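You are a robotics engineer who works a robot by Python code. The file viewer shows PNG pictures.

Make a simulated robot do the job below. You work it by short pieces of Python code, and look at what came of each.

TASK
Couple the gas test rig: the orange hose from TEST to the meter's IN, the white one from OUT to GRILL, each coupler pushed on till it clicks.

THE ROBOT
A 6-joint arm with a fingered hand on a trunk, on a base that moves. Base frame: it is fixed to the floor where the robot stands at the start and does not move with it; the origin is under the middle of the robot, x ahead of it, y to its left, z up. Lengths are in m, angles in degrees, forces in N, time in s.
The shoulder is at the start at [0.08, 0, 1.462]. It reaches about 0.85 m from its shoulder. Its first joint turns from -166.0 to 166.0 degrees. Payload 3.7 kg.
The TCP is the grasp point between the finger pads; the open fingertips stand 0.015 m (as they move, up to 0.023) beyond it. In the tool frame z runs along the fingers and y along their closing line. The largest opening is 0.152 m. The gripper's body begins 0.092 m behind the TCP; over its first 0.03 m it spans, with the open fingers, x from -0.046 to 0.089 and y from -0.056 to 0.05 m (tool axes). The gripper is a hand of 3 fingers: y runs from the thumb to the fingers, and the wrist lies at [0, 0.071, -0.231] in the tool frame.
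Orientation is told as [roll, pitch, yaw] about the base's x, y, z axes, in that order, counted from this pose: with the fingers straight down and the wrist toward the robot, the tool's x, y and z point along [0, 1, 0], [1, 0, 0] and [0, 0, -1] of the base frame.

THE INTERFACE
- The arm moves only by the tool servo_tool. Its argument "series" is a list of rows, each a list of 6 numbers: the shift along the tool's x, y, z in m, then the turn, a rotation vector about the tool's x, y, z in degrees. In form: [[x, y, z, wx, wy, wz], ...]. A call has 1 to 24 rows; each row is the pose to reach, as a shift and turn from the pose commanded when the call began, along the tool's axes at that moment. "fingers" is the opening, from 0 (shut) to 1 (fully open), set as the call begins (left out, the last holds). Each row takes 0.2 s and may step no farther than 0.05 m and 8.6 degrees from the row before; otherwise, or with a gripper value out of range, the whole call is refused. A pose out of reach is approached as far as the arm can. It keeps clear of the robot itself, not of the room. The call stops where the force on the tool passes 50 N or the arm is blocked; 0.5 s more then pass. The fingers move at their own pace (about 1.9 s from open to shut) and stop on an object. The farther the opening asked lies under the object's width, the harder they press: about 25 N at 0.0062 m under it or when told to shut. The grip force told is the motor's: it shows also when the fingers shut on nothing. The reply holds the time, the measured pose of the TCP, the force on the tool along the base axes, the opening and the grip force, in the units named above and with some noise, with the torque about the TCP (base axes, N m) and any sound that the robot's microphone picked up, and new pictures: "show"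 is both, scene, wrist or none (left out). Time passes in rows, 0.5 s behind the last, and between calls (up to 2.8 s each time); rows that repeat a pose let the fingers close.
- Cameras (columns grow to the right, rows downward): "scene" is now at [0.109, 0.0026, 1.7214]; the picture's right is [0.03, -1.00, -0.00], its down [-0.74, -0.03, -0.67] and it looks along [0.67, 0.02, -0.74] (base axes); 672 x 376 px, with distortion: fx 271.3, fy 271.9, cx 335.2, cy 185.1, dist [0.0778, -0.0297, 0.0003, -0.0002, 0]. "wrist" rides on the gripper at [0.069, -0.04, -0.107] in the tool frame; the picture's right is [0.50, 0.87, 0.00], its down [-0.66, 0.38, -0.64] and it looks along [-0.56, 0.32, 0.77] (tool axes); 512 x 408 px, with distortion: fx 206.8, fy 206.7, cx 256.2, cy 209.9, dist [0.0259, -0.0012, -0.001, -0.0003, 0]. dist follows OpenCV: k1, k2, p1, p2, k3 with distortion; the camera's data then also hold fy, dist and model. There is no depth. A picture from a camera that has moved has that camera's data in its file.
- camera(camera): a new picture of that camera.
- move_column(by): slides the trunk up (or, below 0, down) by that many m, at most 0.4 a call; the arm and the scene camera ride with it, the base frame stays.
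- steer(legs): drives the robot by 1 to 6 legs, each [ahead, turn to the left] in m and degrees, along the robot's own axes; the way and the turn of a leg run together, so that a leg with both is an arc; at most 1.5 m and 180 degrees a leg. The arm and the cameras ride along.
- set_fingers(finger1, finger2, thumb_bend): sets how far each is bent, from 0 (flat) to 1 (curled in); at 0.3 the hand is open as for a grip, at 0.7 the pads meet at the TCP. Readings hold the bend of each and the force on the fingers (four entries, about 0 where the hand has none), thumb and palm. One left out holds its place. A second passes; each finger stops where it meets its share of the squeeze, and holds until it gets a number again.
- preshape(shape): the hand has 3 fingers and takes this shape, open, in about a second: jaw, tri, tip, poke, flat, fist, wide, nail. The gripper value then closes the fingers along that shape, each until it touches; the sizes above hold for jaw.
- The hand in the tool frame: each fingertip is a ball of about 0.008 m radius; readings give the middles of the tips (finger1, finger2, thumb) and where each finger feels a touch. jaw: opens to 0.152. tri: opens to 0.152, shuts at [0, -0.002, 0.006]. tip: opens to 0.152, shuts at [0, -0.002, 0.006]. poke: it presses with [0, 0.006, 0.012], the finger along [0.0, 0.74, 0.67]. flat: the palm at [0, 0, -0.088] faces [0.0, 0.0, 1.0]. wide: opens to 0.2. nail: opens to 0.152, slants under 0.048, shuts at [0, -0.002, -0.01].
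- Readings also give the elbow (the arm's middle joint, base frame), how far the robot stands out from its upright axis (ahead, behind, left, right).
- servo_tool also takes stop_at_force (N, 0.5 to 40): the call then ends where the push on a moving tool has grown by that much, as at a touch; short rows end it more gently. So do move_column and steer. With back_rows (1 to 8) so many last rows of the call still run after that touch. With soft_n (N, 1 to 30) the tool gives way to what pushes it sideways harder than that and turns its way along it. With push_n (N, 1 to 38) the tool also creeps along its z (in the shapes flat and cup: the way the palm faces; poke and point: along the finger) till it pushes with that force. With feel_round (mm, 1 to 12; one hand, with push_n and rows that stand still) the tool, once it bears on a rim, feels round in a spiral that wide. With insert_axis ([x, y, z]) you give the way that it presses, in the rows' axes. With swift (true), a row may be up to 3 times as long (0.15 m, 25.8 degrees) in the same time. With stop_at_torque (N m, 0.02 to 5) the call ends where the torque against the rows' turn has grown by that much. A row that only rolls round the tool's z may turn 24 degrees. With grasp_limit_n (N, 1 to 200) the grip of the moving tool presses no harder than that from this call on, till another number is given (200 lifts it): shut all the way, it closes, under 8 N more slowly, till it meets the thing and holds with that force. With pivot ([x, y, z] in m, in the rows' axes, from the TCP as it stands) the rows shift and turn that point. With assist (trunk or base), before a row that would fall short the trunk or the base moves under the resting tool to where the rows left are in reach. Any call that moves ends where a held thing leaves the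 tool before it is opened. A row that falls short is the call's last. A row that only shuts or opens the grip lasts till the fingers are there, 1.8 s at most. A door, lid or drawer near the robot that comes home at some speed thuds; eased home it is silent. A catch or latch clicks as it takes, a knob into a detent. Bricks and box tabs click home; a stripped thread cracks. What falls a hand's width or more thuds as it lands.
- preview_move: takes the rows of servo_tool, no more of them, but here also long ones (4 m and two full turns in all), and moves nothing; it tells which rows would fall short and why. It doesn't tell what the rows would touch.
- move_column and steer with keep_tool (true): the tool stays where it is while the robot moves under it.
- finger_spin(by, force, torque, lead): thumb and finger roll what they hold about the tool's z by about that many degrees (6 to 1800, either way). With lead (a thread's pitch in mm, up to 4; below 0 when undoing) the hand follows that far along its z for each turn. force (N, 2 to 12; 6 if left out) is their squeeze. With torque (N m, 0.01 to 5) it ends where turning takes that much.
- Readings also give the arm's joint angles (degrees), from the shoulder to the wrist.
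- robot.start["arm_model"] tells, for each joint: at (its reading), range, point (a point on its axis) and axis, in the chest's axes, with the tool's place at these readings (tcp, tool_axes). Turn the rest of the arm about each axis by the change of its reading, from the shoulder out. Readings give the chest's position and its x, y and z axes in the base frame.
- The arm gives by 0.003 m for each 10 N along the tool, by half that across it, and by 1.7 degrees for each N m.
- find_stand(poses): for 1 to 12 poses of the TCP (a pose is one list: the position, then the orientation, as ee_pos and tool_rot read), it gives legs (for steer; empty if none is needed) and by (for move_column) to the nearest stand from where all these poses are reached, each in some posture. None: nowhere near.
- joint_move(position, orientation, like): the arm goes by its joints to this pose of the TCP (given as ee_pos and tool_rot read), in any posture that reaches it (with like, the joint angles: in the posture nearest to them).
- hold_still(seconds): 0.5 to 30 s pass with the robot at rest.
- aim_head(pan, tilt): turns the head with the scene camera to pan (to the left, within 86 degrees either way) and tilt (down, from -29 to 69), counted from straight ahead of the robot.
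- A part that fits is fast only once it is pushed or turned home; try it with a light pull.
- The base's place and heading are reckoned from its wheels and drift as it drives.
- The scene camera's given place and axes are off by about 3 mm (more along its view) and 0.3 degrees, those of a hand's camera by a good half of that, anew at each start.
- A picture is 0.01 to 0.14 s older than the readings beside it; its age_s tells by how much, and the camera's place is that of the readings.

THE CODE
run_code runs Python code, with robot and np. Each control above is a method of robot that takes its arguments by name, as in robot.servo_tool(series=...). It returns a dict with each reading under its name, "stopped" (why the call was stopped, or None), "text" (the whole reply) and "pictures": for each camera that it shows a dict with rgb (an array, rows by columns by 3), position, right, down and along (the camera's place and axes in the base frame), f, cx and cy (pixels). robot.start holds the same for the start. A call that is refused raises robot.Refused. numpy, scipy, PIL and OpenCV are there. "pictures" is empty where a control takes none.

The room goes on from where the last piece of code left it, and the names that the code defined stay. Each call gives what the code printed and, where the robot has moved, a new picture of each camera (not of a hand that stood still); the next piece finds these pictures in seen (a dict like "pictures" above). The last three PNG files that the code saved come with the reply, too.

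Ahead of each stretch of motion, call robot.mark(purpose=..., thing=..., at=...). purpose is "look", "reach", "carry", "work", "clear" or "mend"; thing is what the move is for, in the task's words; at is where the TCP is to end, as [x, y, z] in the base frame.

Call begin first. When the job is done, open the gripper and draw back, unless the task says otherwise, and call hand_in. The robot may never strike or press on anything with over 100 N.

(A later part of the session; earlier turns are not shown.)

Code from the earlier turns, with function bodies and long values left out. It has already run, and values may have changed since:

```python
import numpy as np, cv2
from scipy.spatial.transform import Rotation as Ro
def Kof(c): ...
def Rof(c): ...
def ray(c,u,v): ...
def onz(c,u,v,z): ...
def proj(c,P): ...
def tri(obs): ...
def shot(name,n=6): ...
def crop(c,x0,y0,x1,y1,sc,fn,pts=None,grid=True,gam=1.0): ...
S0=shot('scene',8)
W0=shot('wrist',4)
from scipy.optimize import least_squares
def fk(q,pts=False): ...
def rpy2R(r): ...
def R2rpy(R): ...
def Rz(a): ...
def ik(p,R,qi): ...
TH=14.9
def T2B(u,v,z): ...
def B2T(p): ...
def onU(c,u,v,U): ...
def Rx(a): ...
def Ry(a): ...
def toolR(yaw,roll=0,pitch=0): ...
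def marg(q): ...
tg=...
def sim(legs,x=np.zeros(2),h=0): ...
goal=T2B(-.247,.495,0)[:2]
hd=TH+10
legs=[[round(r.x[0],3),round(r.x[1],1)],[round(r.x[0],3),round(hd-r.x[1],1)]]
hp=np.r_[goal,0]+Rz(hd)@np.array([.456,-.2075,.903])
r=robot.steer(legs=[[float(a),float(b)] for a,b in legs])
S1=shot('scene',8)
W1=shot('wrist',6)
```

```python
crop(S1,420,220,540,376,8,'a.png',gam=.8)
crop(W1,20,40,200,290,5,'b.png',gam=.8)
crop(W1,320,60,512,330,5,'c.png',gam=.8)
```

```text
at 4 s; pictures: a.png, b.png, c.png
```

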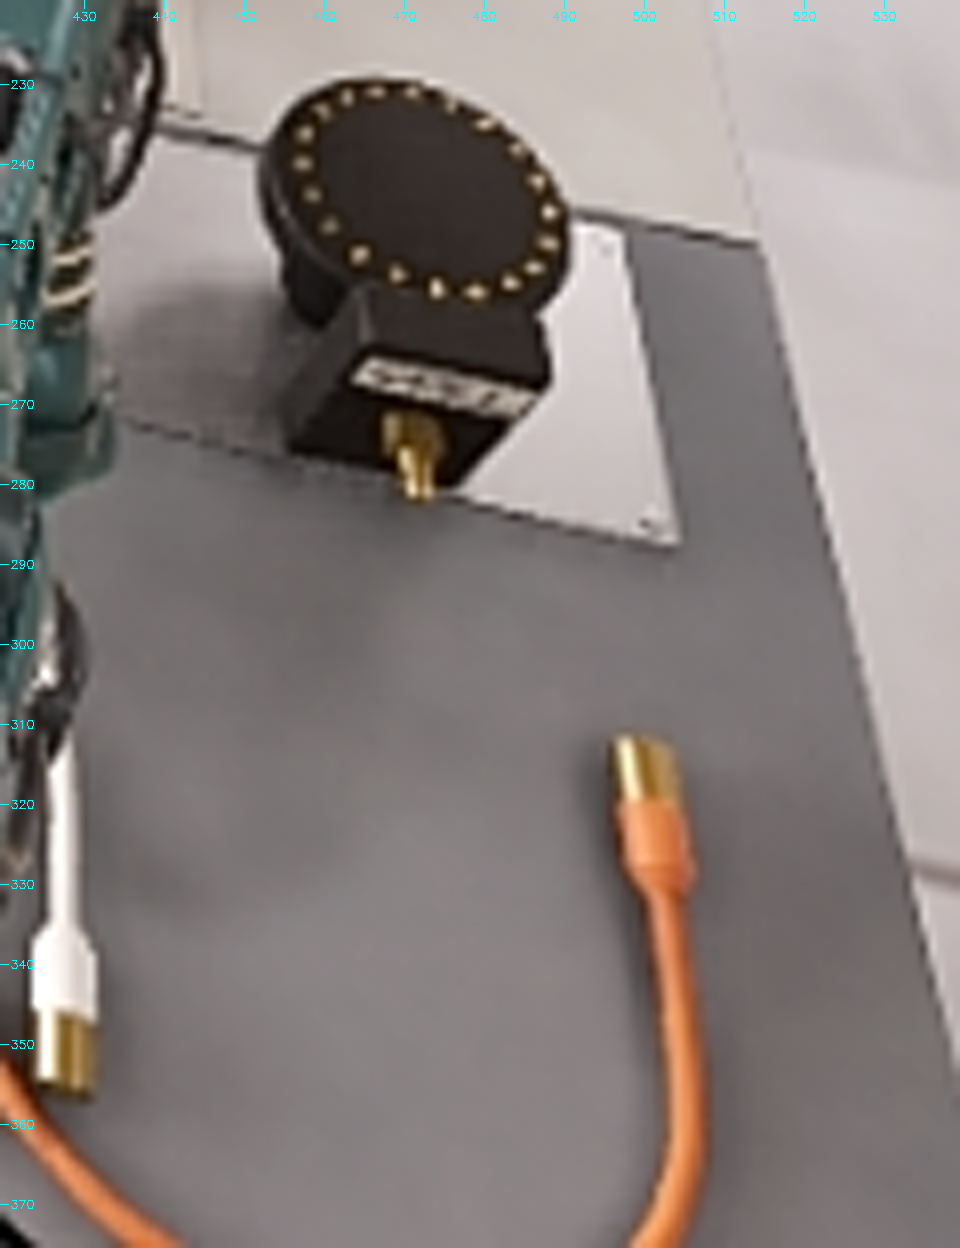

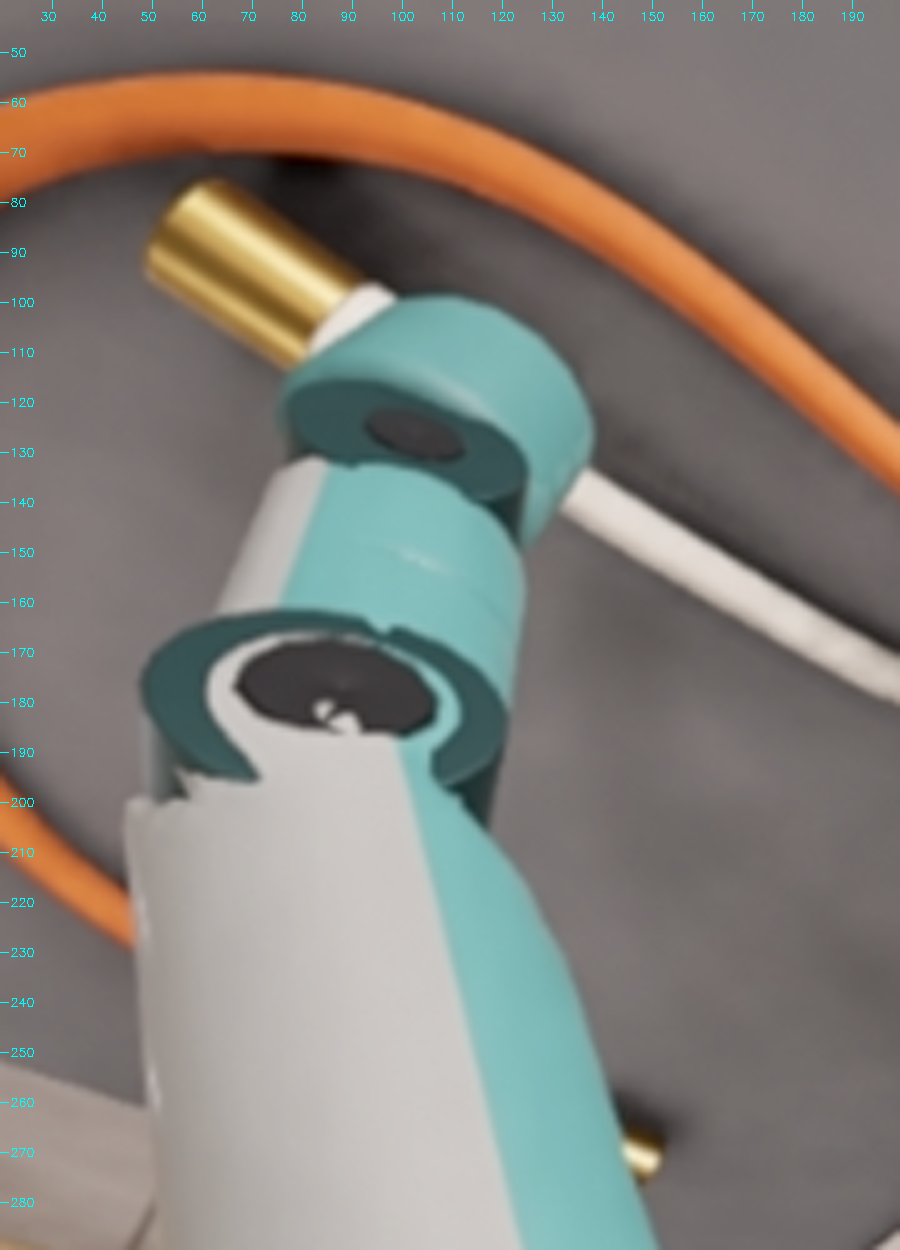

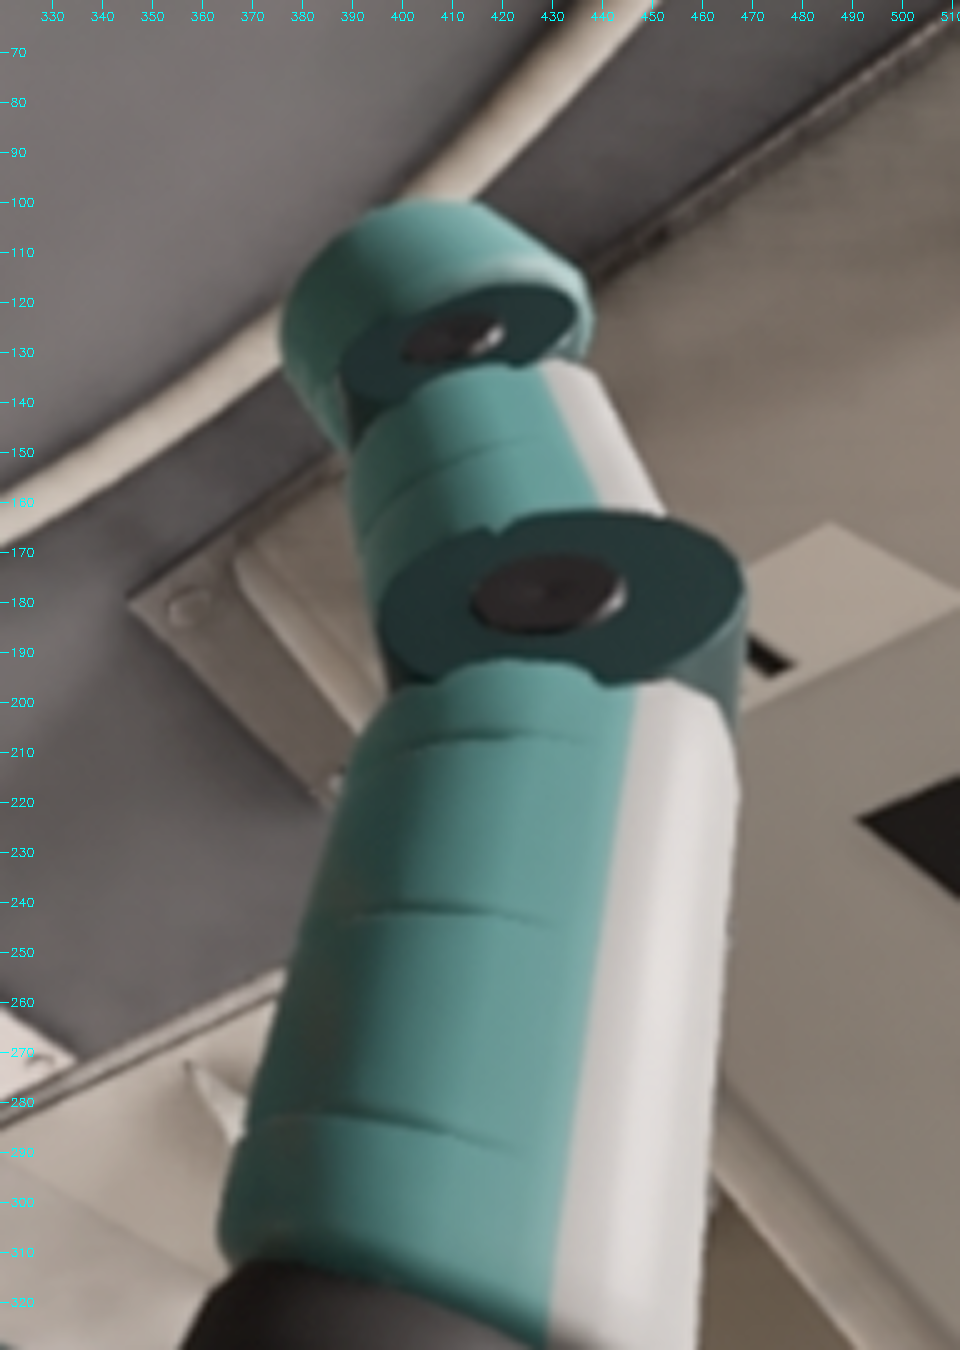

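```python
for n,o in dict(plate=[(S1,504.5,287.5),(W1,188,294.5)],gtip=[(S1,472,281.5),(W1,203,289.5)],wRtip=[(S1,427.7,356.5),(W1,54,84)],wRjoint=[(S1,427.7,346.5),(W1,86,104)],oRtip=[(S1,499.7,312),(W1,150,271.5)],gblock=[(S1,477.5,280),(W1,213.5,278.5)],gblock2=[(S1,455.5,275),(W1,236.5,260.5)]).items():
    p,e=tri(o);print(n,B2T(p),e)
for zz in(.788,.793):
  print(zz)
  for n,(u,v) in dict(tipA=(257.5,167),tipB=(246.5,180.5),jA=(242.5,153),jB=(230.5,169),cA=(224.5,137.5),cB=(211.5,154.5),rA=(214.5,136.5),rB=(208.5,146),hA=(200,125.5),hB=(195,135)).items():
    print('  ',n,B2T(onz(W1,u,v,zz)))
for n,(u,v) in dict(pl=(274,231.5),pr=(188,294.5),pb=(335,271.5),mpl=(345,180)).items(): print(n,B2T(onz(W1,u,v,.783)))
for n,(u,v) in dict(HALL=(279,238.5),TEST=(300,243),OUT=(357.5,255.3),IN=(380.5,260.5),GR=(472,281.5)).items(): print(n,B2T(onz(S1,u,v,.8216)))
```

```text
plate [0.3482 0.0612 0.8011] [0.0043 0.0043]
gtip [0.3185 0.1812 0.8508] [0.003 0.003]
wRtip [0.0866 0.3124 0.8118] [0.0023 0.0023]
wRjoint [0.1102 0.3135 0.8137] [0.0033 0.0033]
oRtip [0.2591 0.0933 0.8052] [0.0057 0.0057]
gblock [0.3535 0.1433 0.8016] [0.004 0.004]
gblock2 [0.3529 0.2131 0.8017] [0.0047 0.0047]
0.788
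   tipA [0.2657 0.3585 0.788 ]
   tipB [0.2677 0.3356 0.788 ]
   jA [0.2414 0.3605 0.788 ]
   jB [0.2433 0.3353 0.788 ]
   cA [0.216  0.3614 0.788 ]
   cB [0.2163 0.3359 0.788 ]
   rA [0.2074 0.3552 0.788 ]
   rB [0.2083 0.3421 0.788 ]
   hA [0.1899 0.3549 0.788 ]
   hB [0.1911 0.3429 0.788 ]
0.793
   tipA [0.2639 0.3605 0.793 ]
   tipB [0.2659 0.3381 0.793 ]
   jA [0.2402 0.3624 0.793 ]
   jB [0.242  0.3379 0.793 ]
   cA [0.2154 0.3634 0.793 ]
   cB [0.2156 0.3384 0.793 ]
   rA [0.207  0.3573 0.793 ]
   rB [0.2078 0.3445 0.793 ]
   hA [0.1899 0.357  0.793 ]
   hB [0.191  0.3453 0.793 ]
pl [0.3604 0.2898 0.783 ]
pr [0.3567 0.0303 0.783 ]
pb [0.5213 0.2885 0.783 ]
mpl [0.3626 0.4153 0.783 ]
HALL [0.3415 0.8559 0.8216]
TEST [0.3408 0.7727 0.8216]
OUT [0.3403 0.5549 0.8216]
IN [0.3395 0.472  0.8216]
GR [0.3373 0.1698 0.8216]
at 4 s; pictures: none, as the robot has not moved
```

```python
from scipy.spatial.transform import Slerp
ST={}
def sync(r):
    ST['p']=np.array(r['ee_pos'],float);ST['R']=rpy2R(r['tool_rot']);ST['r']=r
def upd(r): ST['r']=r
sync(r)
def TR(yaw,roll=0,pitch=0): return toolR(yaw+TH,roll,pitch)
def path(wps,v=.04,w=7.5,ease=True,nmin=2):
    # wps: list of (p,R) in base frame; smooth path from the commanded pose
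    from scipy.interpolate import PchipInterpolator
    P=np.array([ST['p']]+[np.array(a,float) for a,b in wps]);Rs=Ro.from_matrix(np.array([ST['R']]+[b for a,b in wps]))
    d=np.linalg.norm(np.diff(P,axis=0),axis=1)/v;a=np.degrees((Rs[1:]*Rs[:-1].inv()).magnitude())/w
    t=np.r_[0,np.cumsum(np.maximum(np.maximum(d,a),1e-3))]
    fp=PchipInterpolator(t,P);sl=Slerp(t,Rs)
    n=max(nmin,int(np.ceil(t[-1]))+(1 if ease else 0))
    while True:
        wt=np.ones(n)
        if ease and n>=3: wt[0]=wt[-1]=.5
        tt=np.clip(np.cumsum(wt)/wt.sum()*t[-1],0,t[-1])
        pp=fp(tt);rr=sl(tt)
        ds=np.linalg.norm(np.diff(np.vstack([ST['p'],pp]),axis=0),axis=1).max()
        ra=Ro.concatenate([Ro.from_matrix(ST['R'][None]),rr]);da=np.degrees((ra[1:]*ra[:-1].inv()).magnitude()).max()
        if ds<.049 and da<8.4: break
        n+=1
    return list(zip(pp,rr.as_matrix()))
def rows(ps):
    return [[float(x) for x in np.r_[ST['R'].T@(p-ST['p']),np.degrees(Ro.from_matrix(ST['R'].T@R).as_rotvec())]] for p,R in ps]
def check(ps,dh=0,every=1):
    r=ST['r'];C=np.array(r['chest axes']).T;c=np.array(r['chest position'])+[0,0,dh];q=np.array(r['joint angles'])
    for i,(p,R) in enumerate(ps):
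        q,e=ik(C.T@(p-c),C.T@R,q)
        if i%every==0 or i==len(ps)-1 or e>1e-3: print(i,B2T(p).round(3),q.round(0),'ERR %.4f'%e if e>1e-3 else '')
def brief(r):
    print('t',r['time'],'stop',r['stopped'],'| T',B2T(r['ee_pos']),'rot',r['tool_rot'],'| F(T)',(Rz(-TH)@np.array(r['wrist_force'])).round(1),'tq',r['wrist_torque'],'| w',r['grip_width'],'gf',r['grasp_force'],'| q',r['joint angles'],'h',r['chest position'][2])
    std=('time','ee_pos','tool_rot','wrist_force','wrist_torque','grip_width','grasp_force','shape','joint angles','elbow','trunk travel','robot x','stands out','chest','head pan')
    for l in r['text'].split('\n'):
        if not l.startswith(std): print('   ',l)
def run(ps,**k):
    assert len(ps)<=24,len(ps)
    r=robot.servo_tool(series=rows(ps),**k)
    if r['stopped'] or 'push_n' in k or 'soft_n' in k: sync(r)
    else: ST['p'],ST['R']=np.array(ps[-1][0]),np.array(ps[-1][1]);upd(r)
    brief(r);return r
def mark(pu,th,p): robot.mark(purpose=pu,thing=th,at=[float(x) for x in p])
pg=T2B(.222,.365,.872)
ps=path([(pg,TR(90))]);check(ps,every=3)
print(robot.preview_move(series=rows(ps))['text'])
```

```text
0 [0.239 0.386 0.902] [  25.   38.    0.   41.  -19. -114.  -31.] 
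3 [0.234 0.38  0.893] [  23.   33.    0.   49.  -30. -109.  -51.] 
6 [0.229 0.374 0.885] [ 22.  27.   0.  58. -37. -99. -70.] 
9 [0.224 0.368 0.876] [ 22.  21.   0.  66. -40. -87. -88.] 
11 [0.222 0.365 0.872] [ 23.  18.   0.  70. -40. -81. -98.] 
every row is in reach
fingertips at the last pose, as now bent (base frame): [[0.696, 0.183, 0.866], [0.837, 0.221, 0.866], [0.799, 0.08, 0.866]]
at 4 s; pictures: scene, wrist
```

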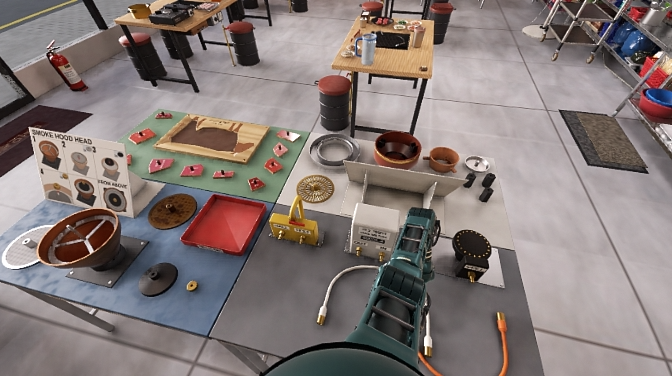

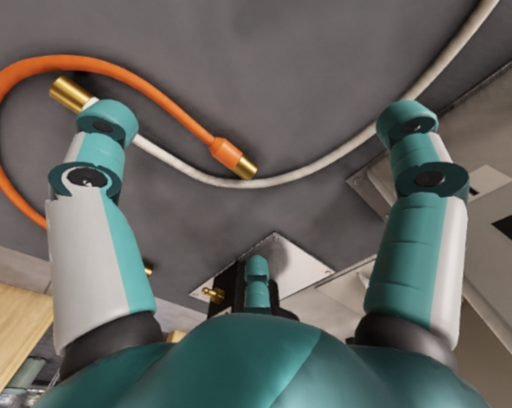

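```python
mark('reach','orange hose coupler',pg)
r=run(ps,fingers=0.42)
W2=shot('wrist',6);S2=shot('scene',6)
crop(W2,0,0,512,408,3,'a.png',gam=.8)
```

```text
t 7.1 stop None | T [0.2191 0.3656 0.8722] rot [-0.3, -0.2, 104.8] | F(T) [ 0.2 -1.  -0.1] tq [0.0, 0.02, 0.03] | w 0.0639 gf 0.0 | q [22.9, 17.7, 0.0, 70.2, -39.5, -80.7, -97.5] h 1.4624
    bend: [0.53, 0.54, 0.53]
    finger forces: [0.1, 0.0, 0.0, 0.0, 0.0, 0.0]
    fingertips: [[0.0352, 0.0195, 0.0064], [-0.0343, 0.0202, 0.0055], [0.0001, -0.0395, 0.0058]]
    joints allow a turn about the tool's z of: [280.0, -60.0]
at 7 s; pictures: scene, wrist, a.png
```

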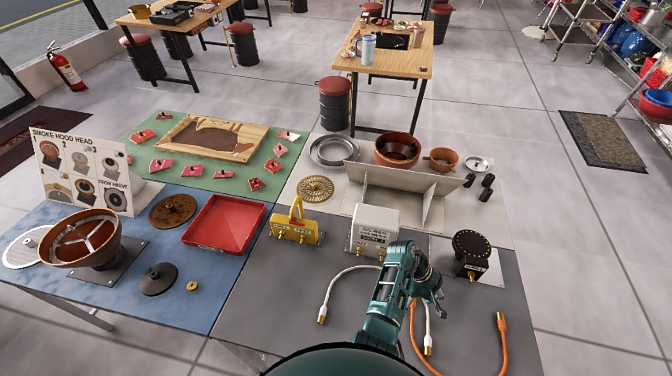

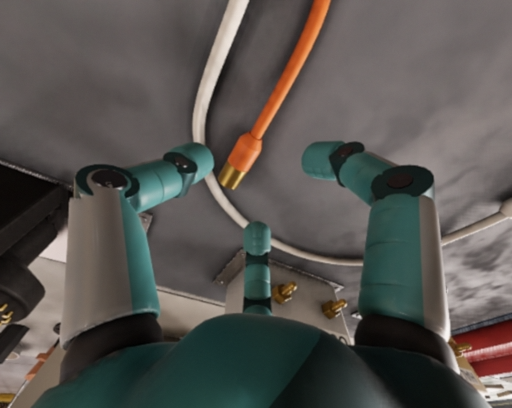

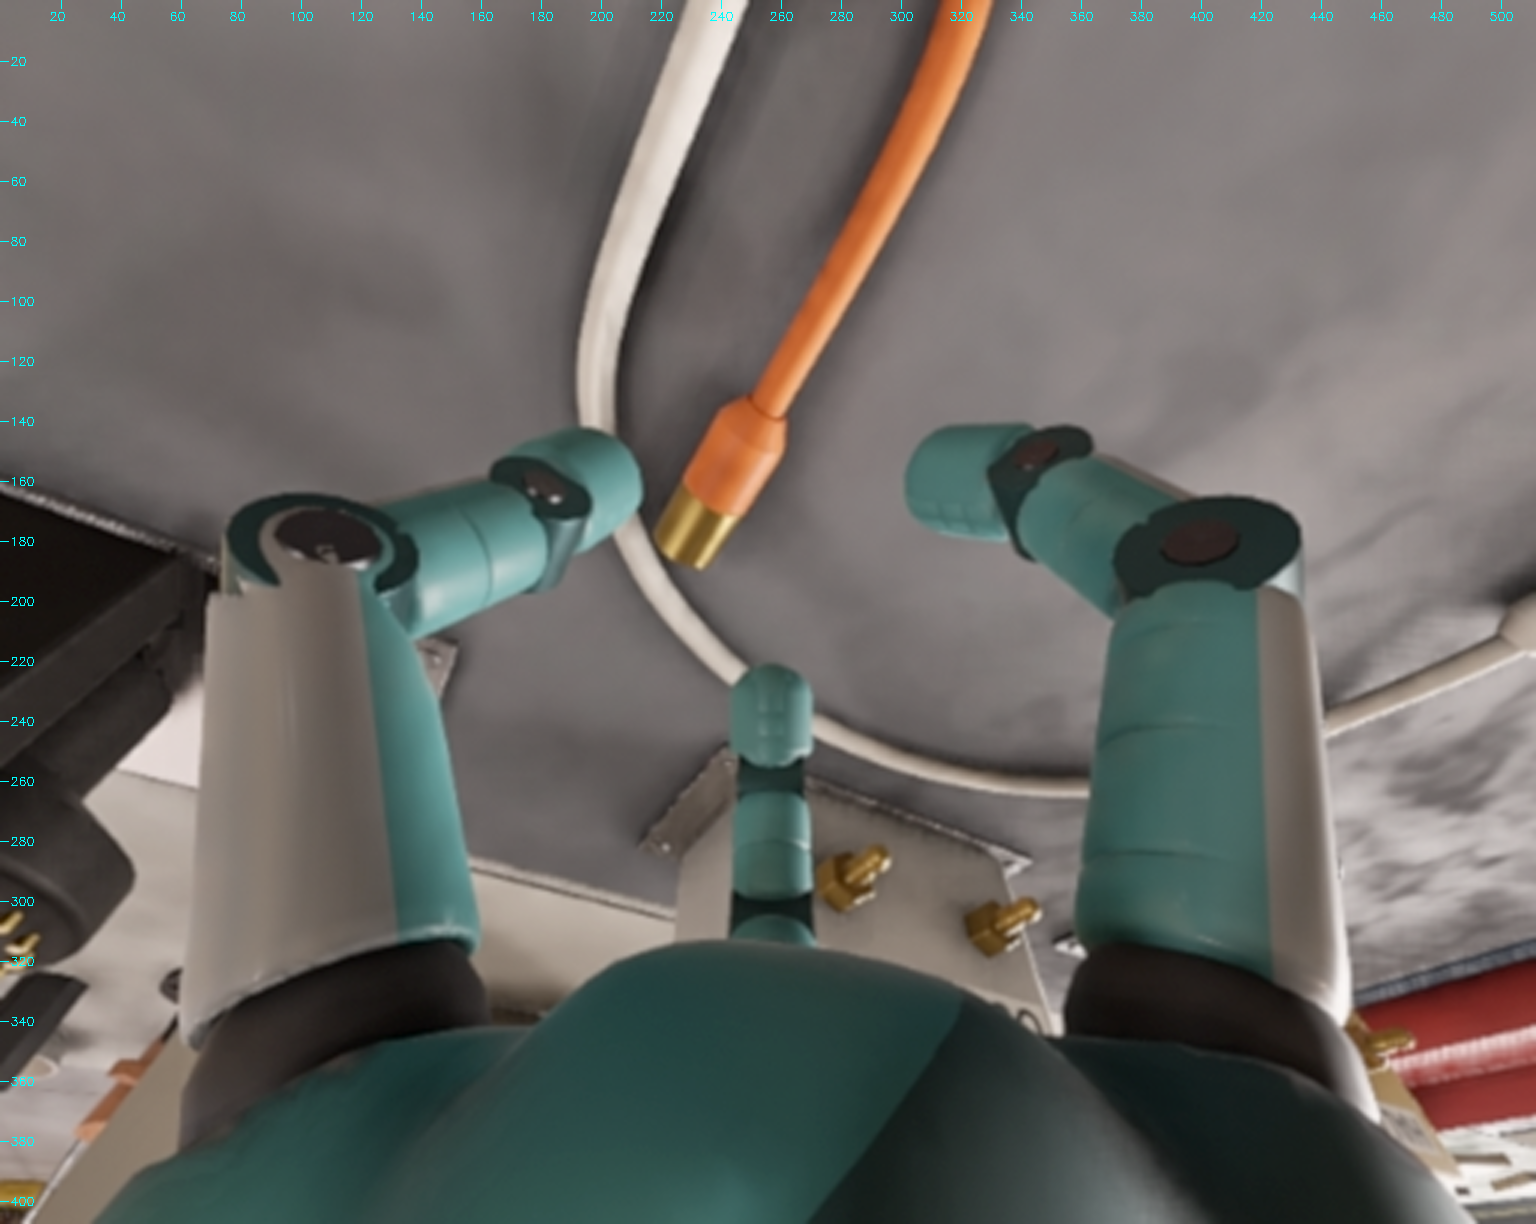

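```python
crop(W2,200,115,290,200,12,'a.png')
crop(W2,200,235,360,330,9,'b.png',gam=.8)
crop(S2,335,235,445,335,11,'c.png',gam=.8)
print(B2T(W2['position']),B2T(W1['position']))
```

```text
[0.15   0.3253 0.9785] [0.187  0.4466 1.0081]
at 7 s; pictures: a.png, b.png, c.png
```

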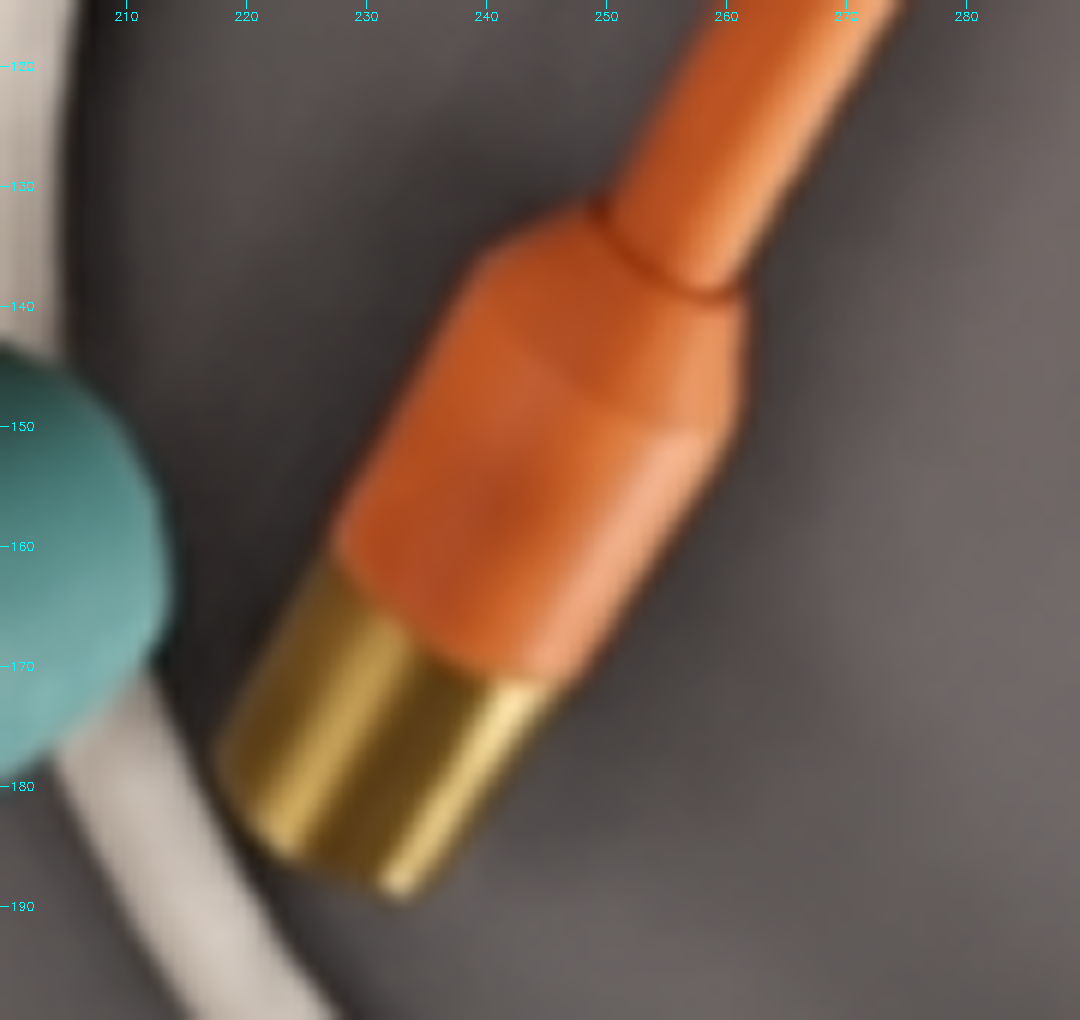

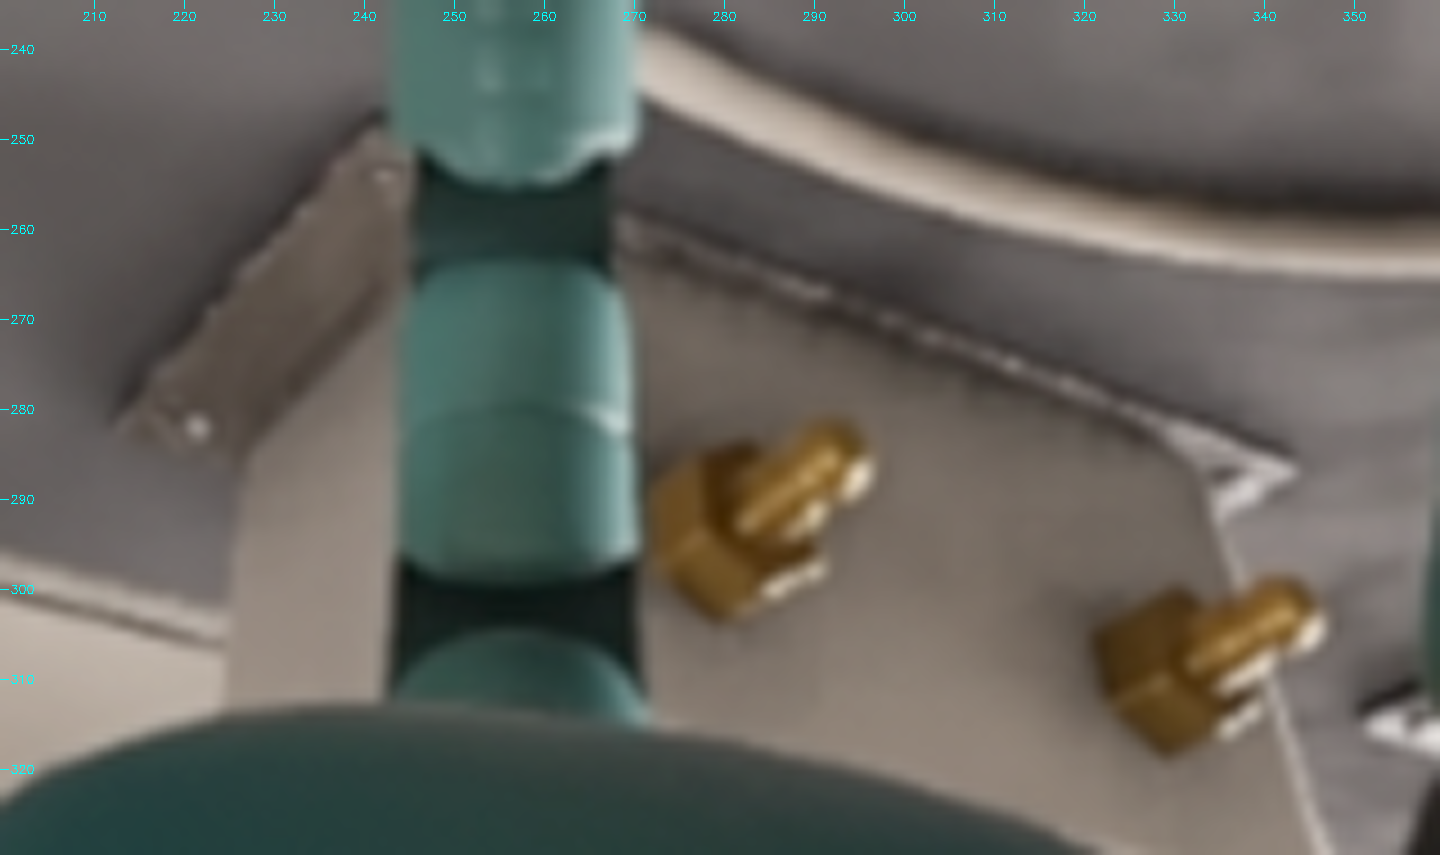

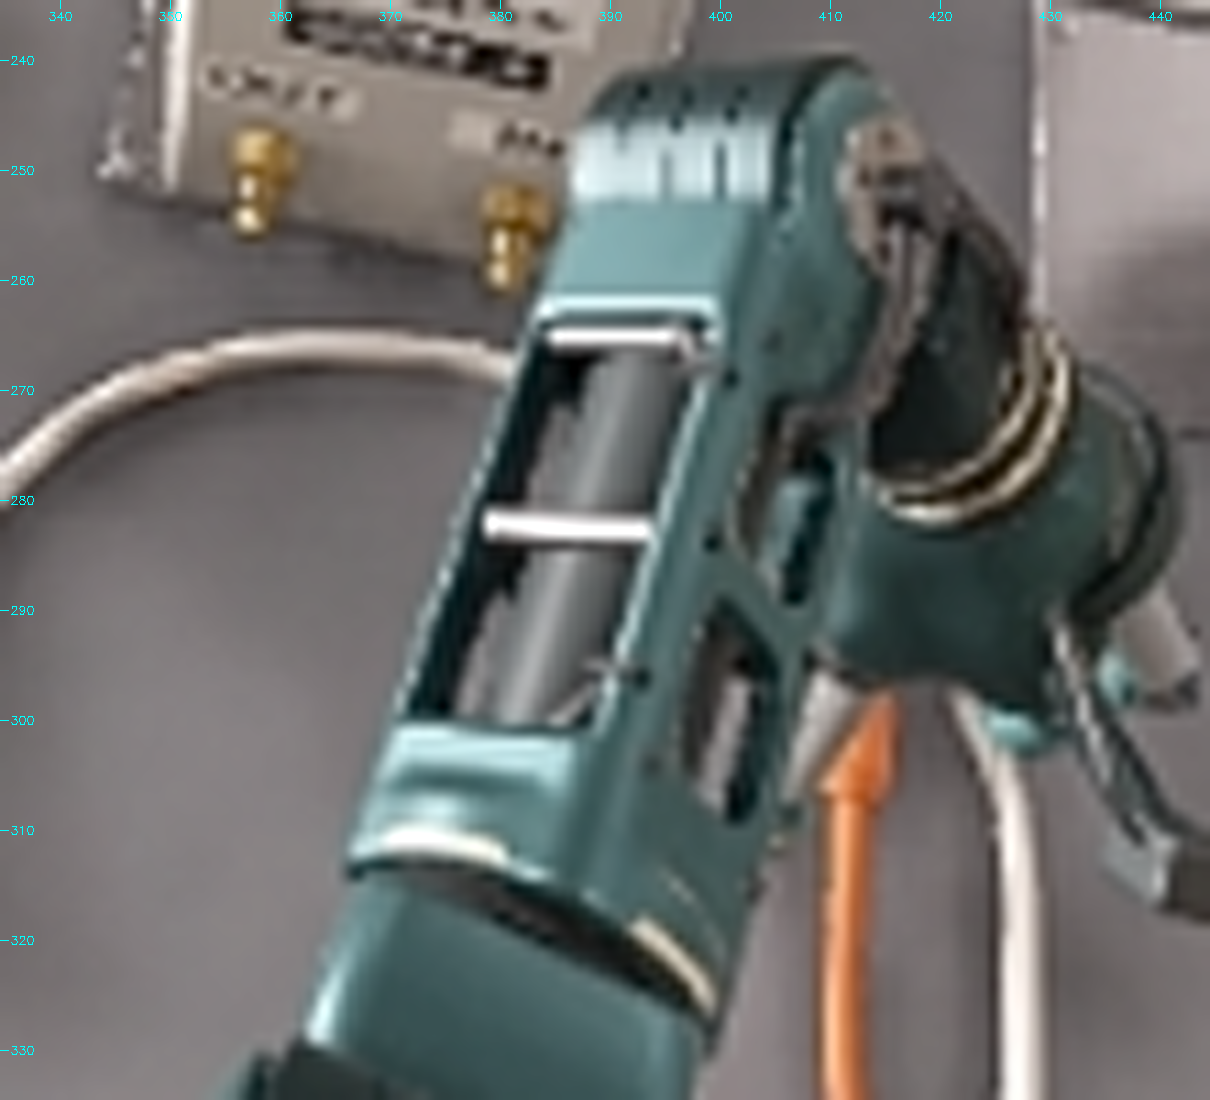

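```python
def mid(c,a,b):
    o,d1=ray(c,*a);o,d2=ray(c,*b);d=d1+d2;d/=np.linalg.norm(d)
    uv=proj(c,o+d*.2)[0];return (c,uv[0],uv[1]),np.linalg.norm(d1-d2)
for n,(a1,b1,a2,b2) in dict(tip=((257.5,166.5),(246,181),(217.3,177),(235.3,188.3)),j=((242.5,153),(230.5,169),(227.3,158.5),(248.3,170.7)),c=((224.5,137.5),(211.5,154.5),(239.3,136.5),(261.3,149.5)),r=((214.5,136.5),(208.5,146),(249,131),(262,138.5))).items():
    m1,w1=mid(W1,a1,b1);m2,w2=mid(W2,a2,b2);p,e=tri([m1,m2]);print(n,B2T(p),e,'dia',w1*np.linalg.norm(p-W1['position']),w2*np.linalg.norm(p-W2['position']))
for n,o in dict(mplate=[(W1,345,180),(W2,241.5,248)],gpl=[(W1,274,231.5),(W2,152.5,214)],IN=[(W2,292.8,285.3),(S2,380.3,259.3)],OUT=[(W2,342.8,302.6),(S2,357.3,254.4)],TEST=[(W2,467,346),(S2,300,242.3)],mplL=[(W2,343.5,286.5),(S2,343.5,251)]).items():
    p,e=tri(o);print(n,B2T(p),e)
print('white hose');
for u,v in[(226,40),(214,70),(203,100),(199,120),(199,140),(209,175),(216,190),(224,205),(240,222),(290,249),(340,261)]: print(B2T(onz(W2,u,v,.79)))
```

```text
tip [0.2602 0.3552 0.8066] [0.0005 0.0005] dia 0.020325864129827564 0.020339295080260337
j [0.2379 0.3562 0.8061] [0.0001 0.0001] dia 0.021023247603206865 0.021904822665406387
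c [0.2142 0.3566 0.8056] [0.0004 0.0004] dia 0.021455060707222393 0.021486739519331673
r [0.2061 0.3567 0.8058] [0.0001 0.0001] dia 0.011030917324366613 0.012307530765733796
mplate [0.3503 0.4174 0.7989] [0.0001 0.0001]
gpl [0.3487 0.3004 0.7978] [0.0003 0.0003]
IN [0.3267 0.4754 0.8493] [0.0014 0.0014]
OUT [0.3264 0.5554 0.8503] [0.0009 0.0009]
TEST [0.3068 0.7598 0.8742] [0.0069 0.0069]
mplL [0.3565 0.61   0.7977] [0.0009 0.0009]
white hose
[0.1646 0.3093 0.79  ]
[0.1848 0.3085 0.79  ]
[0.2082 0.3083 0.79  ]
[0.2247 0.3107 0.79  ]
[0.2416 0.3167 0.79  ]
[0.2719 0.3383 0.79  ]
[0.2859 0.352  0.79  ]
[0.301  0.3683 0.79  ]
[0.3162 0.3971 0.79  ]
[0.328  0.4828 0.79  ]
[0.3134 0.5642 0.79  ]
at 7 s; pictures: none, as the robot has not moved
```

```python
rr=ST['r'];C=np.array(rr['chest axes']).T;cc=np.array(rr['chest position']);print('shoulder',B2T(cc+C@[.08,0,0]))
def qat(u,v,z,R,h,qi=None):
    return ik(C.T@(T2B(u,v,z)-np.r_[cc[:2],h]),C.T@R,qi if qi is not None else [0,20,0,50,-40,-80,-90])
print('pick',qat(.227,.369,.811,TR(88.3),1.462))
for h in(1.30,1.34,1.38,1.42):
  for n,v,rolls in[('TEST',.77,(0,-10,-20,-30)),('IN',.475,(0,-10)),('OUT',.555,(0,-10)),('GR',.18,(0,10,20))]:
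    for ro in rolls:
        o=[]
        for u in(.26,.312):
            R=TR(90,ro);p=T2B(u,v,.85)-R@np.array([0,-.013,.005]);p=B2T(p)
            q,e=qat(*p,R,h);o.append('q4 %.0f q6 %.0f %s'%(q[3],q[5],'ERR%.3f'%e if e>1e-3 else ''))
        print(h,n,ro,o)
```

```text
shoulder [-0.1711  0.5175  1.4624]
pick (array([ 22.1965,  24.9216,   0.    ,  44.2491, -43.0609, -68.3087, -83.0499]), np.float64(1.8192231530064015e-12))
1.3 TEST 0 ['q4 42 q6 -115 ERR0.001', 'q4 13 q6 -98 ERR0.012']
1.3 TEST -10 ['q4 56 q6 -115 ERR0.007', 'q4 30 q6 -102 ']
1.3 TEST -20 ['q4 68 q6 -115 ERR0.005', 'q4 48 q6 -106 ']
1.3 TEST -30 ['q4 76 q6 -114 ', 'q4 57 q6 -105 ']
1.3 IN 0 ['q4 89 q6 -112 ', 'q4 72 q6 -106 ']
1.3 IN -10 ['q4 91 q6 -113 ', 'q4 75 q6 -107 ']
1.3 OUT 0 ['q4 84 q6 -115 ERR0.008', 'q4 67 q6 -111 ']
1.3 OUT -10 ['q4 89 q6 -115 ERR0.008', 'q4 72 q6 -111 ']
1.3 GR 0 ['q4 67 q6 -83 ', 'q4 44 q6 -75 ']
1.3 GR 10 ['q4 71 q6 -80 ', 'q4 50 q6 -75 ']
1.3 GR 20 ['q4 71 q6 -77 ', 'q4 51 q6 -74 ']
1.34 TEST 0 ['q4 27 q6 -105 ', 'q4 13 q6 -93 ERR0.022']
1.34 TEST -10 ['q4 51 q6 -110 ', 'q4 13 q6 -90 ERR0.006']
1.34 TEST -20 ['q4 63 q6 -109 ', 'q4 37 q6 -96 ']
1.34 TEST -30 ['q4 70 q6 -107 ', 'q4 48 q6 -96 ']
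1.34 IN 0 ['q4 82 q6 -106 ', 'q4 65 q6 -100 ']
1.34 IN -10 ['q4 85 q6 -106 ', 'q4 68 q6 -100 ']
1.34 OUT 0 ['q4 78 q6 -111 ', 'q4 60 q6 -104 ']
1.34 OUT -10 ['q4 83 q6 -111 ', 'q4 65 q6 -104 ']
1.34 GR 0 ['q4 59 q6 -76 ', 'q4 28 q6 -65 ']
1.34 GR 10 ['q4 63 q6 -74 ', 'q4 37 q6 -68 ']
1.34 GR 20 ['q4 63 q6 -72 ', 'q4 37 q6 -68 ']
1.38 TEST 0 ['q4 13 q6 -94 ERR0.009', 'q4 13 q6 -88 ERR0.034']
1.38 TEST -10 ['q4 38 q6 -100 ', 'q4 13 q6 -84 ERR0.017']
1.38 TEST -20 ['q4 53 q6 -101 ', 'q4 13 q6 -80 ERR0.003']
1.38 TEST -30 ['q4 61 q6 -98 ', 'q4 34 q6 -85 ']
1.38 IN 0 ['q4 75 q6 -100 ', 'q4 56 q6 -93 ']
1.38 IN -10 ['q4 78 q6 -99 ', 'q4 59 q6 -93 ']
1.38 OUT 0 ['q4 70 q6 -105 ', 'q4 49 q6 -97 ']
1.38 OUT -10 ['q4 75 q6 -104 ', 'q4 56 q6 -96 ']
1.38 GR 0 ['q4 48 q6 -68 ', 'q4 13 q6 -55 ERR0.009']
1.38 GR 10 ['q4 52 q6 -68 ', 'q4 13 q6 -56 ERR0.005']
1.38 GR 20 ['q4 51 q6 -67 ', 'q4 14 q6 -59 ERR0.006']
1.42 TEST 0 ['q4 13 q6 -88 ERR0.023', 'q4 13 q6 -82 ERR0.047']
1.42 TEST -10 ['q4 13 q6 -83 ERR0.005', 'q4 13 q6 -78 ERR0.031']
1.42 TEST -20 ['q4 39 q6 -90 ', 'q4 13 q6 -73 ERR0.017']
1.42 TEST -30 ['q4 50 q6 -88 ', 'q4 13 q6 -69 ERR0.008']
1.42 IN 0 ['q4 65 q6 -93 ', 'q4 42 q6 -85 ']
1.42 IN -10 ['q4 69 q6 -92 ', 'q4 47 q6 -84 ']
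1.42 OUT 0 ['q4 60 q6 -98 ', 'q4 31 q6 -86 ']
1.42 OUT -10 ['q4 66 q6 -96 ', 'q4 43 q6 -87 ']
1.42 GR 0 ['q4 29 q6 -57 ', 'q4 13 q6 -49 ERR0.024']
1.42 GR 10 ['q4 35 q6 -59 ', 'q4 13 q6 -51 ERR0.021']
1.42 GR 20 ['q4 31 q6 -61 ', 'q4 13 q6 -55 ERR0.023']
at 7 s; pictures: none, as the robot has not moved
```

```python
def meas(n=8):
    rs=[robot.camera(camera='wrist') for i in range(n)]
    if 'ee_pos' not in rs[0]: return np.array(ST['r']['ee_pos']),rpy2R(ST['r']['tool_rot'])
    P=np.array([x['ee_pos'] for x in rs]);R=Ro.from_matrix([rpy2R(x['tool_rot']) for x in rs]).mean().as_matrix()
    return P.mean(0),R
x=robot.camera(camera='wrist');print(x.keys(),x['text'])
p,R=meas();print(B2T(p),R2rpy(R))
ST['p'],ST['R']=p,R
Rg=TR(88.3);g=T2B(.227,.3562,.812)+Rg@np.array([0,.013,0])
mark('reach','orange hose coupler',g)
r=run(path([(g+[0,0,.024],Rg)],v=.015),fingers=0.36)
W3=shot('wrist',4);crop(W3,150,80,370,280,5,'a.png')
```

```text
dict_keys(['stopped', 'text', 'taken', 'pictures']) taken
[0.2191 0.3656 0.8722] [ -0.3  -0.2 104.8]
t 8.3 stop None | T [0.2277 0.3696 0.8358] rot [0.3, -0.1, 103.4] | F(T) [-0.3  0.3  0.3] tq [-0.01, 0.02, 0.02] | w 0.0558 gf 0.0 | q [22.0, 22.4, 0.0, 54.3, -41.3, -74.2, -88.6] h 1.4624
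    bend: [0.56, 0.56, 0.55]
    finger forces: [0.0, 0.0, 0.1, 0.0, 0.0, 0.0]
    fingertips: [[0.0307, 0.0185, 0.0062], [-0.0314, 0.0192, 0.0061], [0.0006, -0.0369, 0.0059]]
    joints allow a turn about the tool's z of: [40.0, -60.0]
at 8 s; pictures: scene, wrist, a.png
```

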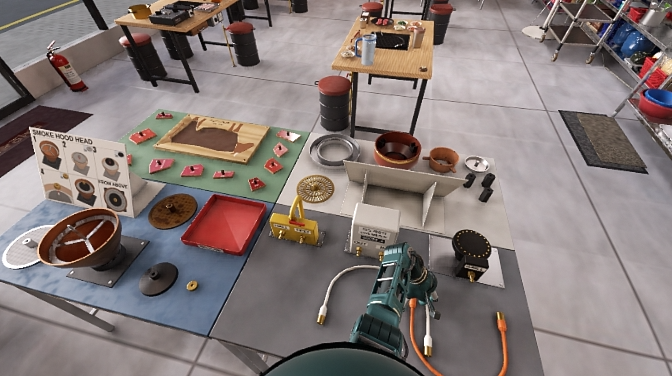

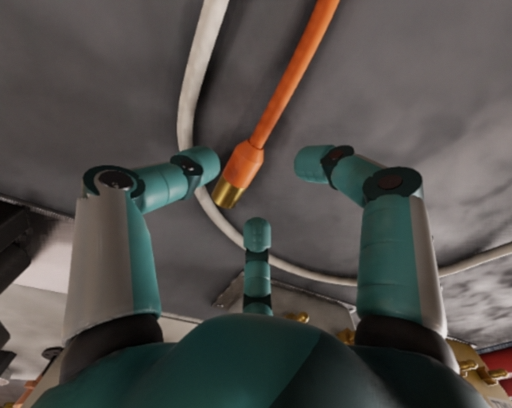

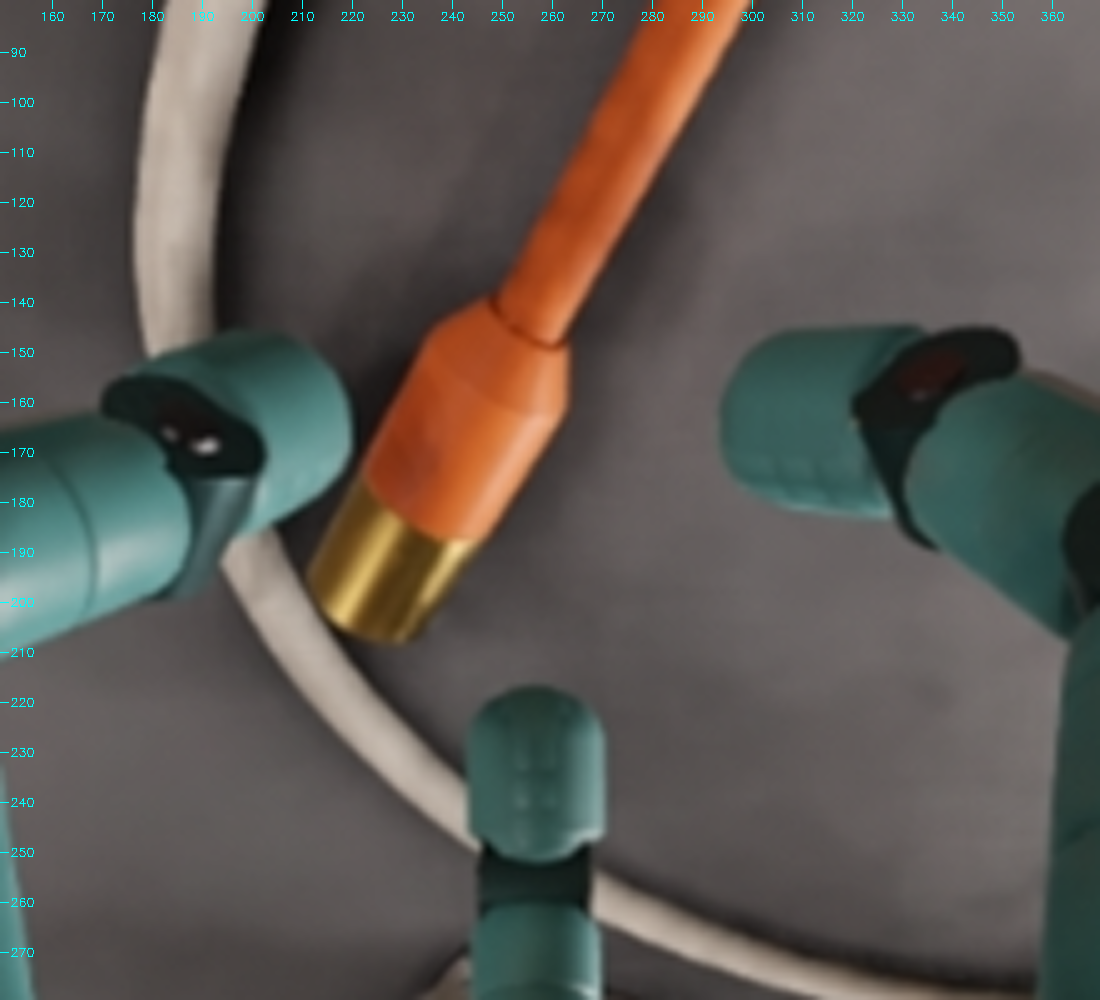

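```python
from scipy.ndimage import map_coordinates, gaussian_filter
DIM=dict(rb=.0108,rs=.0101,ls=.0222,lb=.024,lc=.008,rr=.006)
def cmodel(c,m,a,D=None):
    # m: mouth centre, a: unit axis toward the mouth. returns 3D edge points and tangents
    D=D or DIM;o=np.array(c['position']);w=o-m;w=w-a*(w@a);d=np.linalg.norm(w);e1=w/d;e2=np.cross(a,e1)
    P=[];Tn=[];L=[]
    for r,s0,s1,lab in[(D['rs'],.002,D['ls']-.003,'s'),(D['rb'],D['ls']+.002,D['ls']+D['lb']-.002,'b')]:
        ca=r/d;sa=np.sqrt(1-ca*ca)
        for sg in(1,-1):
            for s in np.linspace(s0,s1,10): P.append(m-a*s+r*(ca*e1+sg*sa*e2));Tn.append(a);L.append(lab+('+' if sg>0 else '-'))
    for r,s,lab in[(D['rs'],0,'m'),(D['rb'],D['ls'],'j')]:
        for t in np.radians(np.linspace(-65,65,12)):
            P.append(m-a*s+r*(np.cos(t)*e1+np.sin(t)*e2));Tn.append(-np.sin(t)*e1+np.cos(t)*e2);L.append(lab)
    return np.array(P),np.array(Tn),np.array(L)
def edges(c,P,Tn,rng=2.5,feat=None):
    im=c['rgb'].astype(float) if feat is None else feat(c['rgb'].astype(float))
    uv=proj(c,P);t=proj(c,P+Tn*1e-4)-uv;t/=np.linalg.norm(t,axis=1)[:,None];n=np.c_[-t[:,1],t[:,0]]
    s=np.arange(-rng-.5,rng+.51,.1);pr=0
    for k in(-.7,0,.7):
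        X=uv[:,None,:]+s[None,:,None]*n[:,None,:]+k*t[:,None,:]
        pr=pr+np.stack([map_coordinates(im[...,j],[X[...,1],X[...,0]],order=3,mode='nearest') for j in range(im.shape[2])],-1)
    gr=np.linalg.norm(pr[:,10:]-pr[:,:-10],axis=2)/3;ss=s[5:-5]
    i=gr.argmax(1);ok=(i>0)&(i<len(ss)-1)
    return uv+n*ss[i][:,None],n,gr.max(1)*ok
def dirv(yaw,pit): return Rz(TH+yaw)@np.array([np.cos(np.radians(pit)),0,np.sin(np.radians(pit))])
def cfit(cs,m,yaw,pit,prior=None,skip=None,rngs=(3,2,1.5),free=(),feat=None,minw=6):
    x=np.r_[m,yaw,pit,[DIM[k] for k in free]]
    def DD(x): D=dict(DIM);D.update(zip(free,x[5:]));return D
    for rng in rngs:
        E=[]
        for c in cs:
            P,Tn,L=cmodel(c,x[:3],dirv(x[3],x[4]),DD(x));e,n,w=edges(c,P,Tn,rng,feat)
            w=(w>minw)*1.
            if skip is not None: w=w*~skip(c,L,proj(c,P))
            E.append((e,n,w))
        def f(x):
            o=[]
            for c,(e,n,w) in zip(cs,E):
                P,_,_=cmodel(c,x[:3],dirv(x[3],x[4]),DD(x));o.append(w*((proj(c,P)-e)*n).sum(1))
            if prior: o.append(np.array(prior(x[:3],dirv(x[3],x[4]))))
            return np.concatenate(o)
        s=least_squares(f,x,loss='soft_l1',f_scale=.4,x_scale=np.r_[[.001]*3,1,1,[.001]*len(free)]);x=s.x
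    print('mouth T',B2T(x[:3]),'yaw %.1f pitch %.1f'%(x[3],x[4]),x[5:],'rms %.2f'%np.sqrt(np.mean(s.fun**2)),'n',[int(w.sum()) for _,_,w in E])
    return x
def cshow(c,x,fn,sc=9,pad=22,extra=None,gam=.8):
    P,_,_=cmodel(c,x[:3],dirv(x[3],x[4]));uv=proj(c,P)
    if extra is not None: uv=np.vstack([uv,proj(c,extra)])
    a=np.maximum(uv.min(0)-pad,0).astype(int);b=np.minimum(uv.max(0)+pad,c['rgb'].shape[1::-1]).astype(int)
    crop(c,a[0],a[1],b[0],b[1],sc,fn,uv,gam=gam)
m0=T2B(.2602,.3552,.806)
x=cfit([W1,W2,W3],m0,-1.7,0,free=('rb','rs','ls'))
for w in(W1,W2,W3): cfit([w],m0,-1.7,0,prior=lambda m,a:[(m[2]-.806)*3000,a[2]*100])
cshow(W3,x,'a.png');cshow(W1,x,'b.png')
```

```text
mouth T [0.2596 0.3536 0.8085] yaw -3.6 pitch 4.8 [0.0108 0.0097 0.022 ] rms 0.59 n [58, 63, 61]
mouth T [0.2588 0.3533 0.806 ] yaw -4.6 pitch 0.0 [] rms 0.59 n [63]
mouth T [0.2594 0.3545 0.806 ] yaw -2.6 pitch 0.1 [] rms 0.21 n [59]
mouth T [0.2606 0.3535 0.806 ] yaw -3.1 pitch 0.2 [] rms 0.41 n [61]
at 8 s; pictures: a.png, b.png
```

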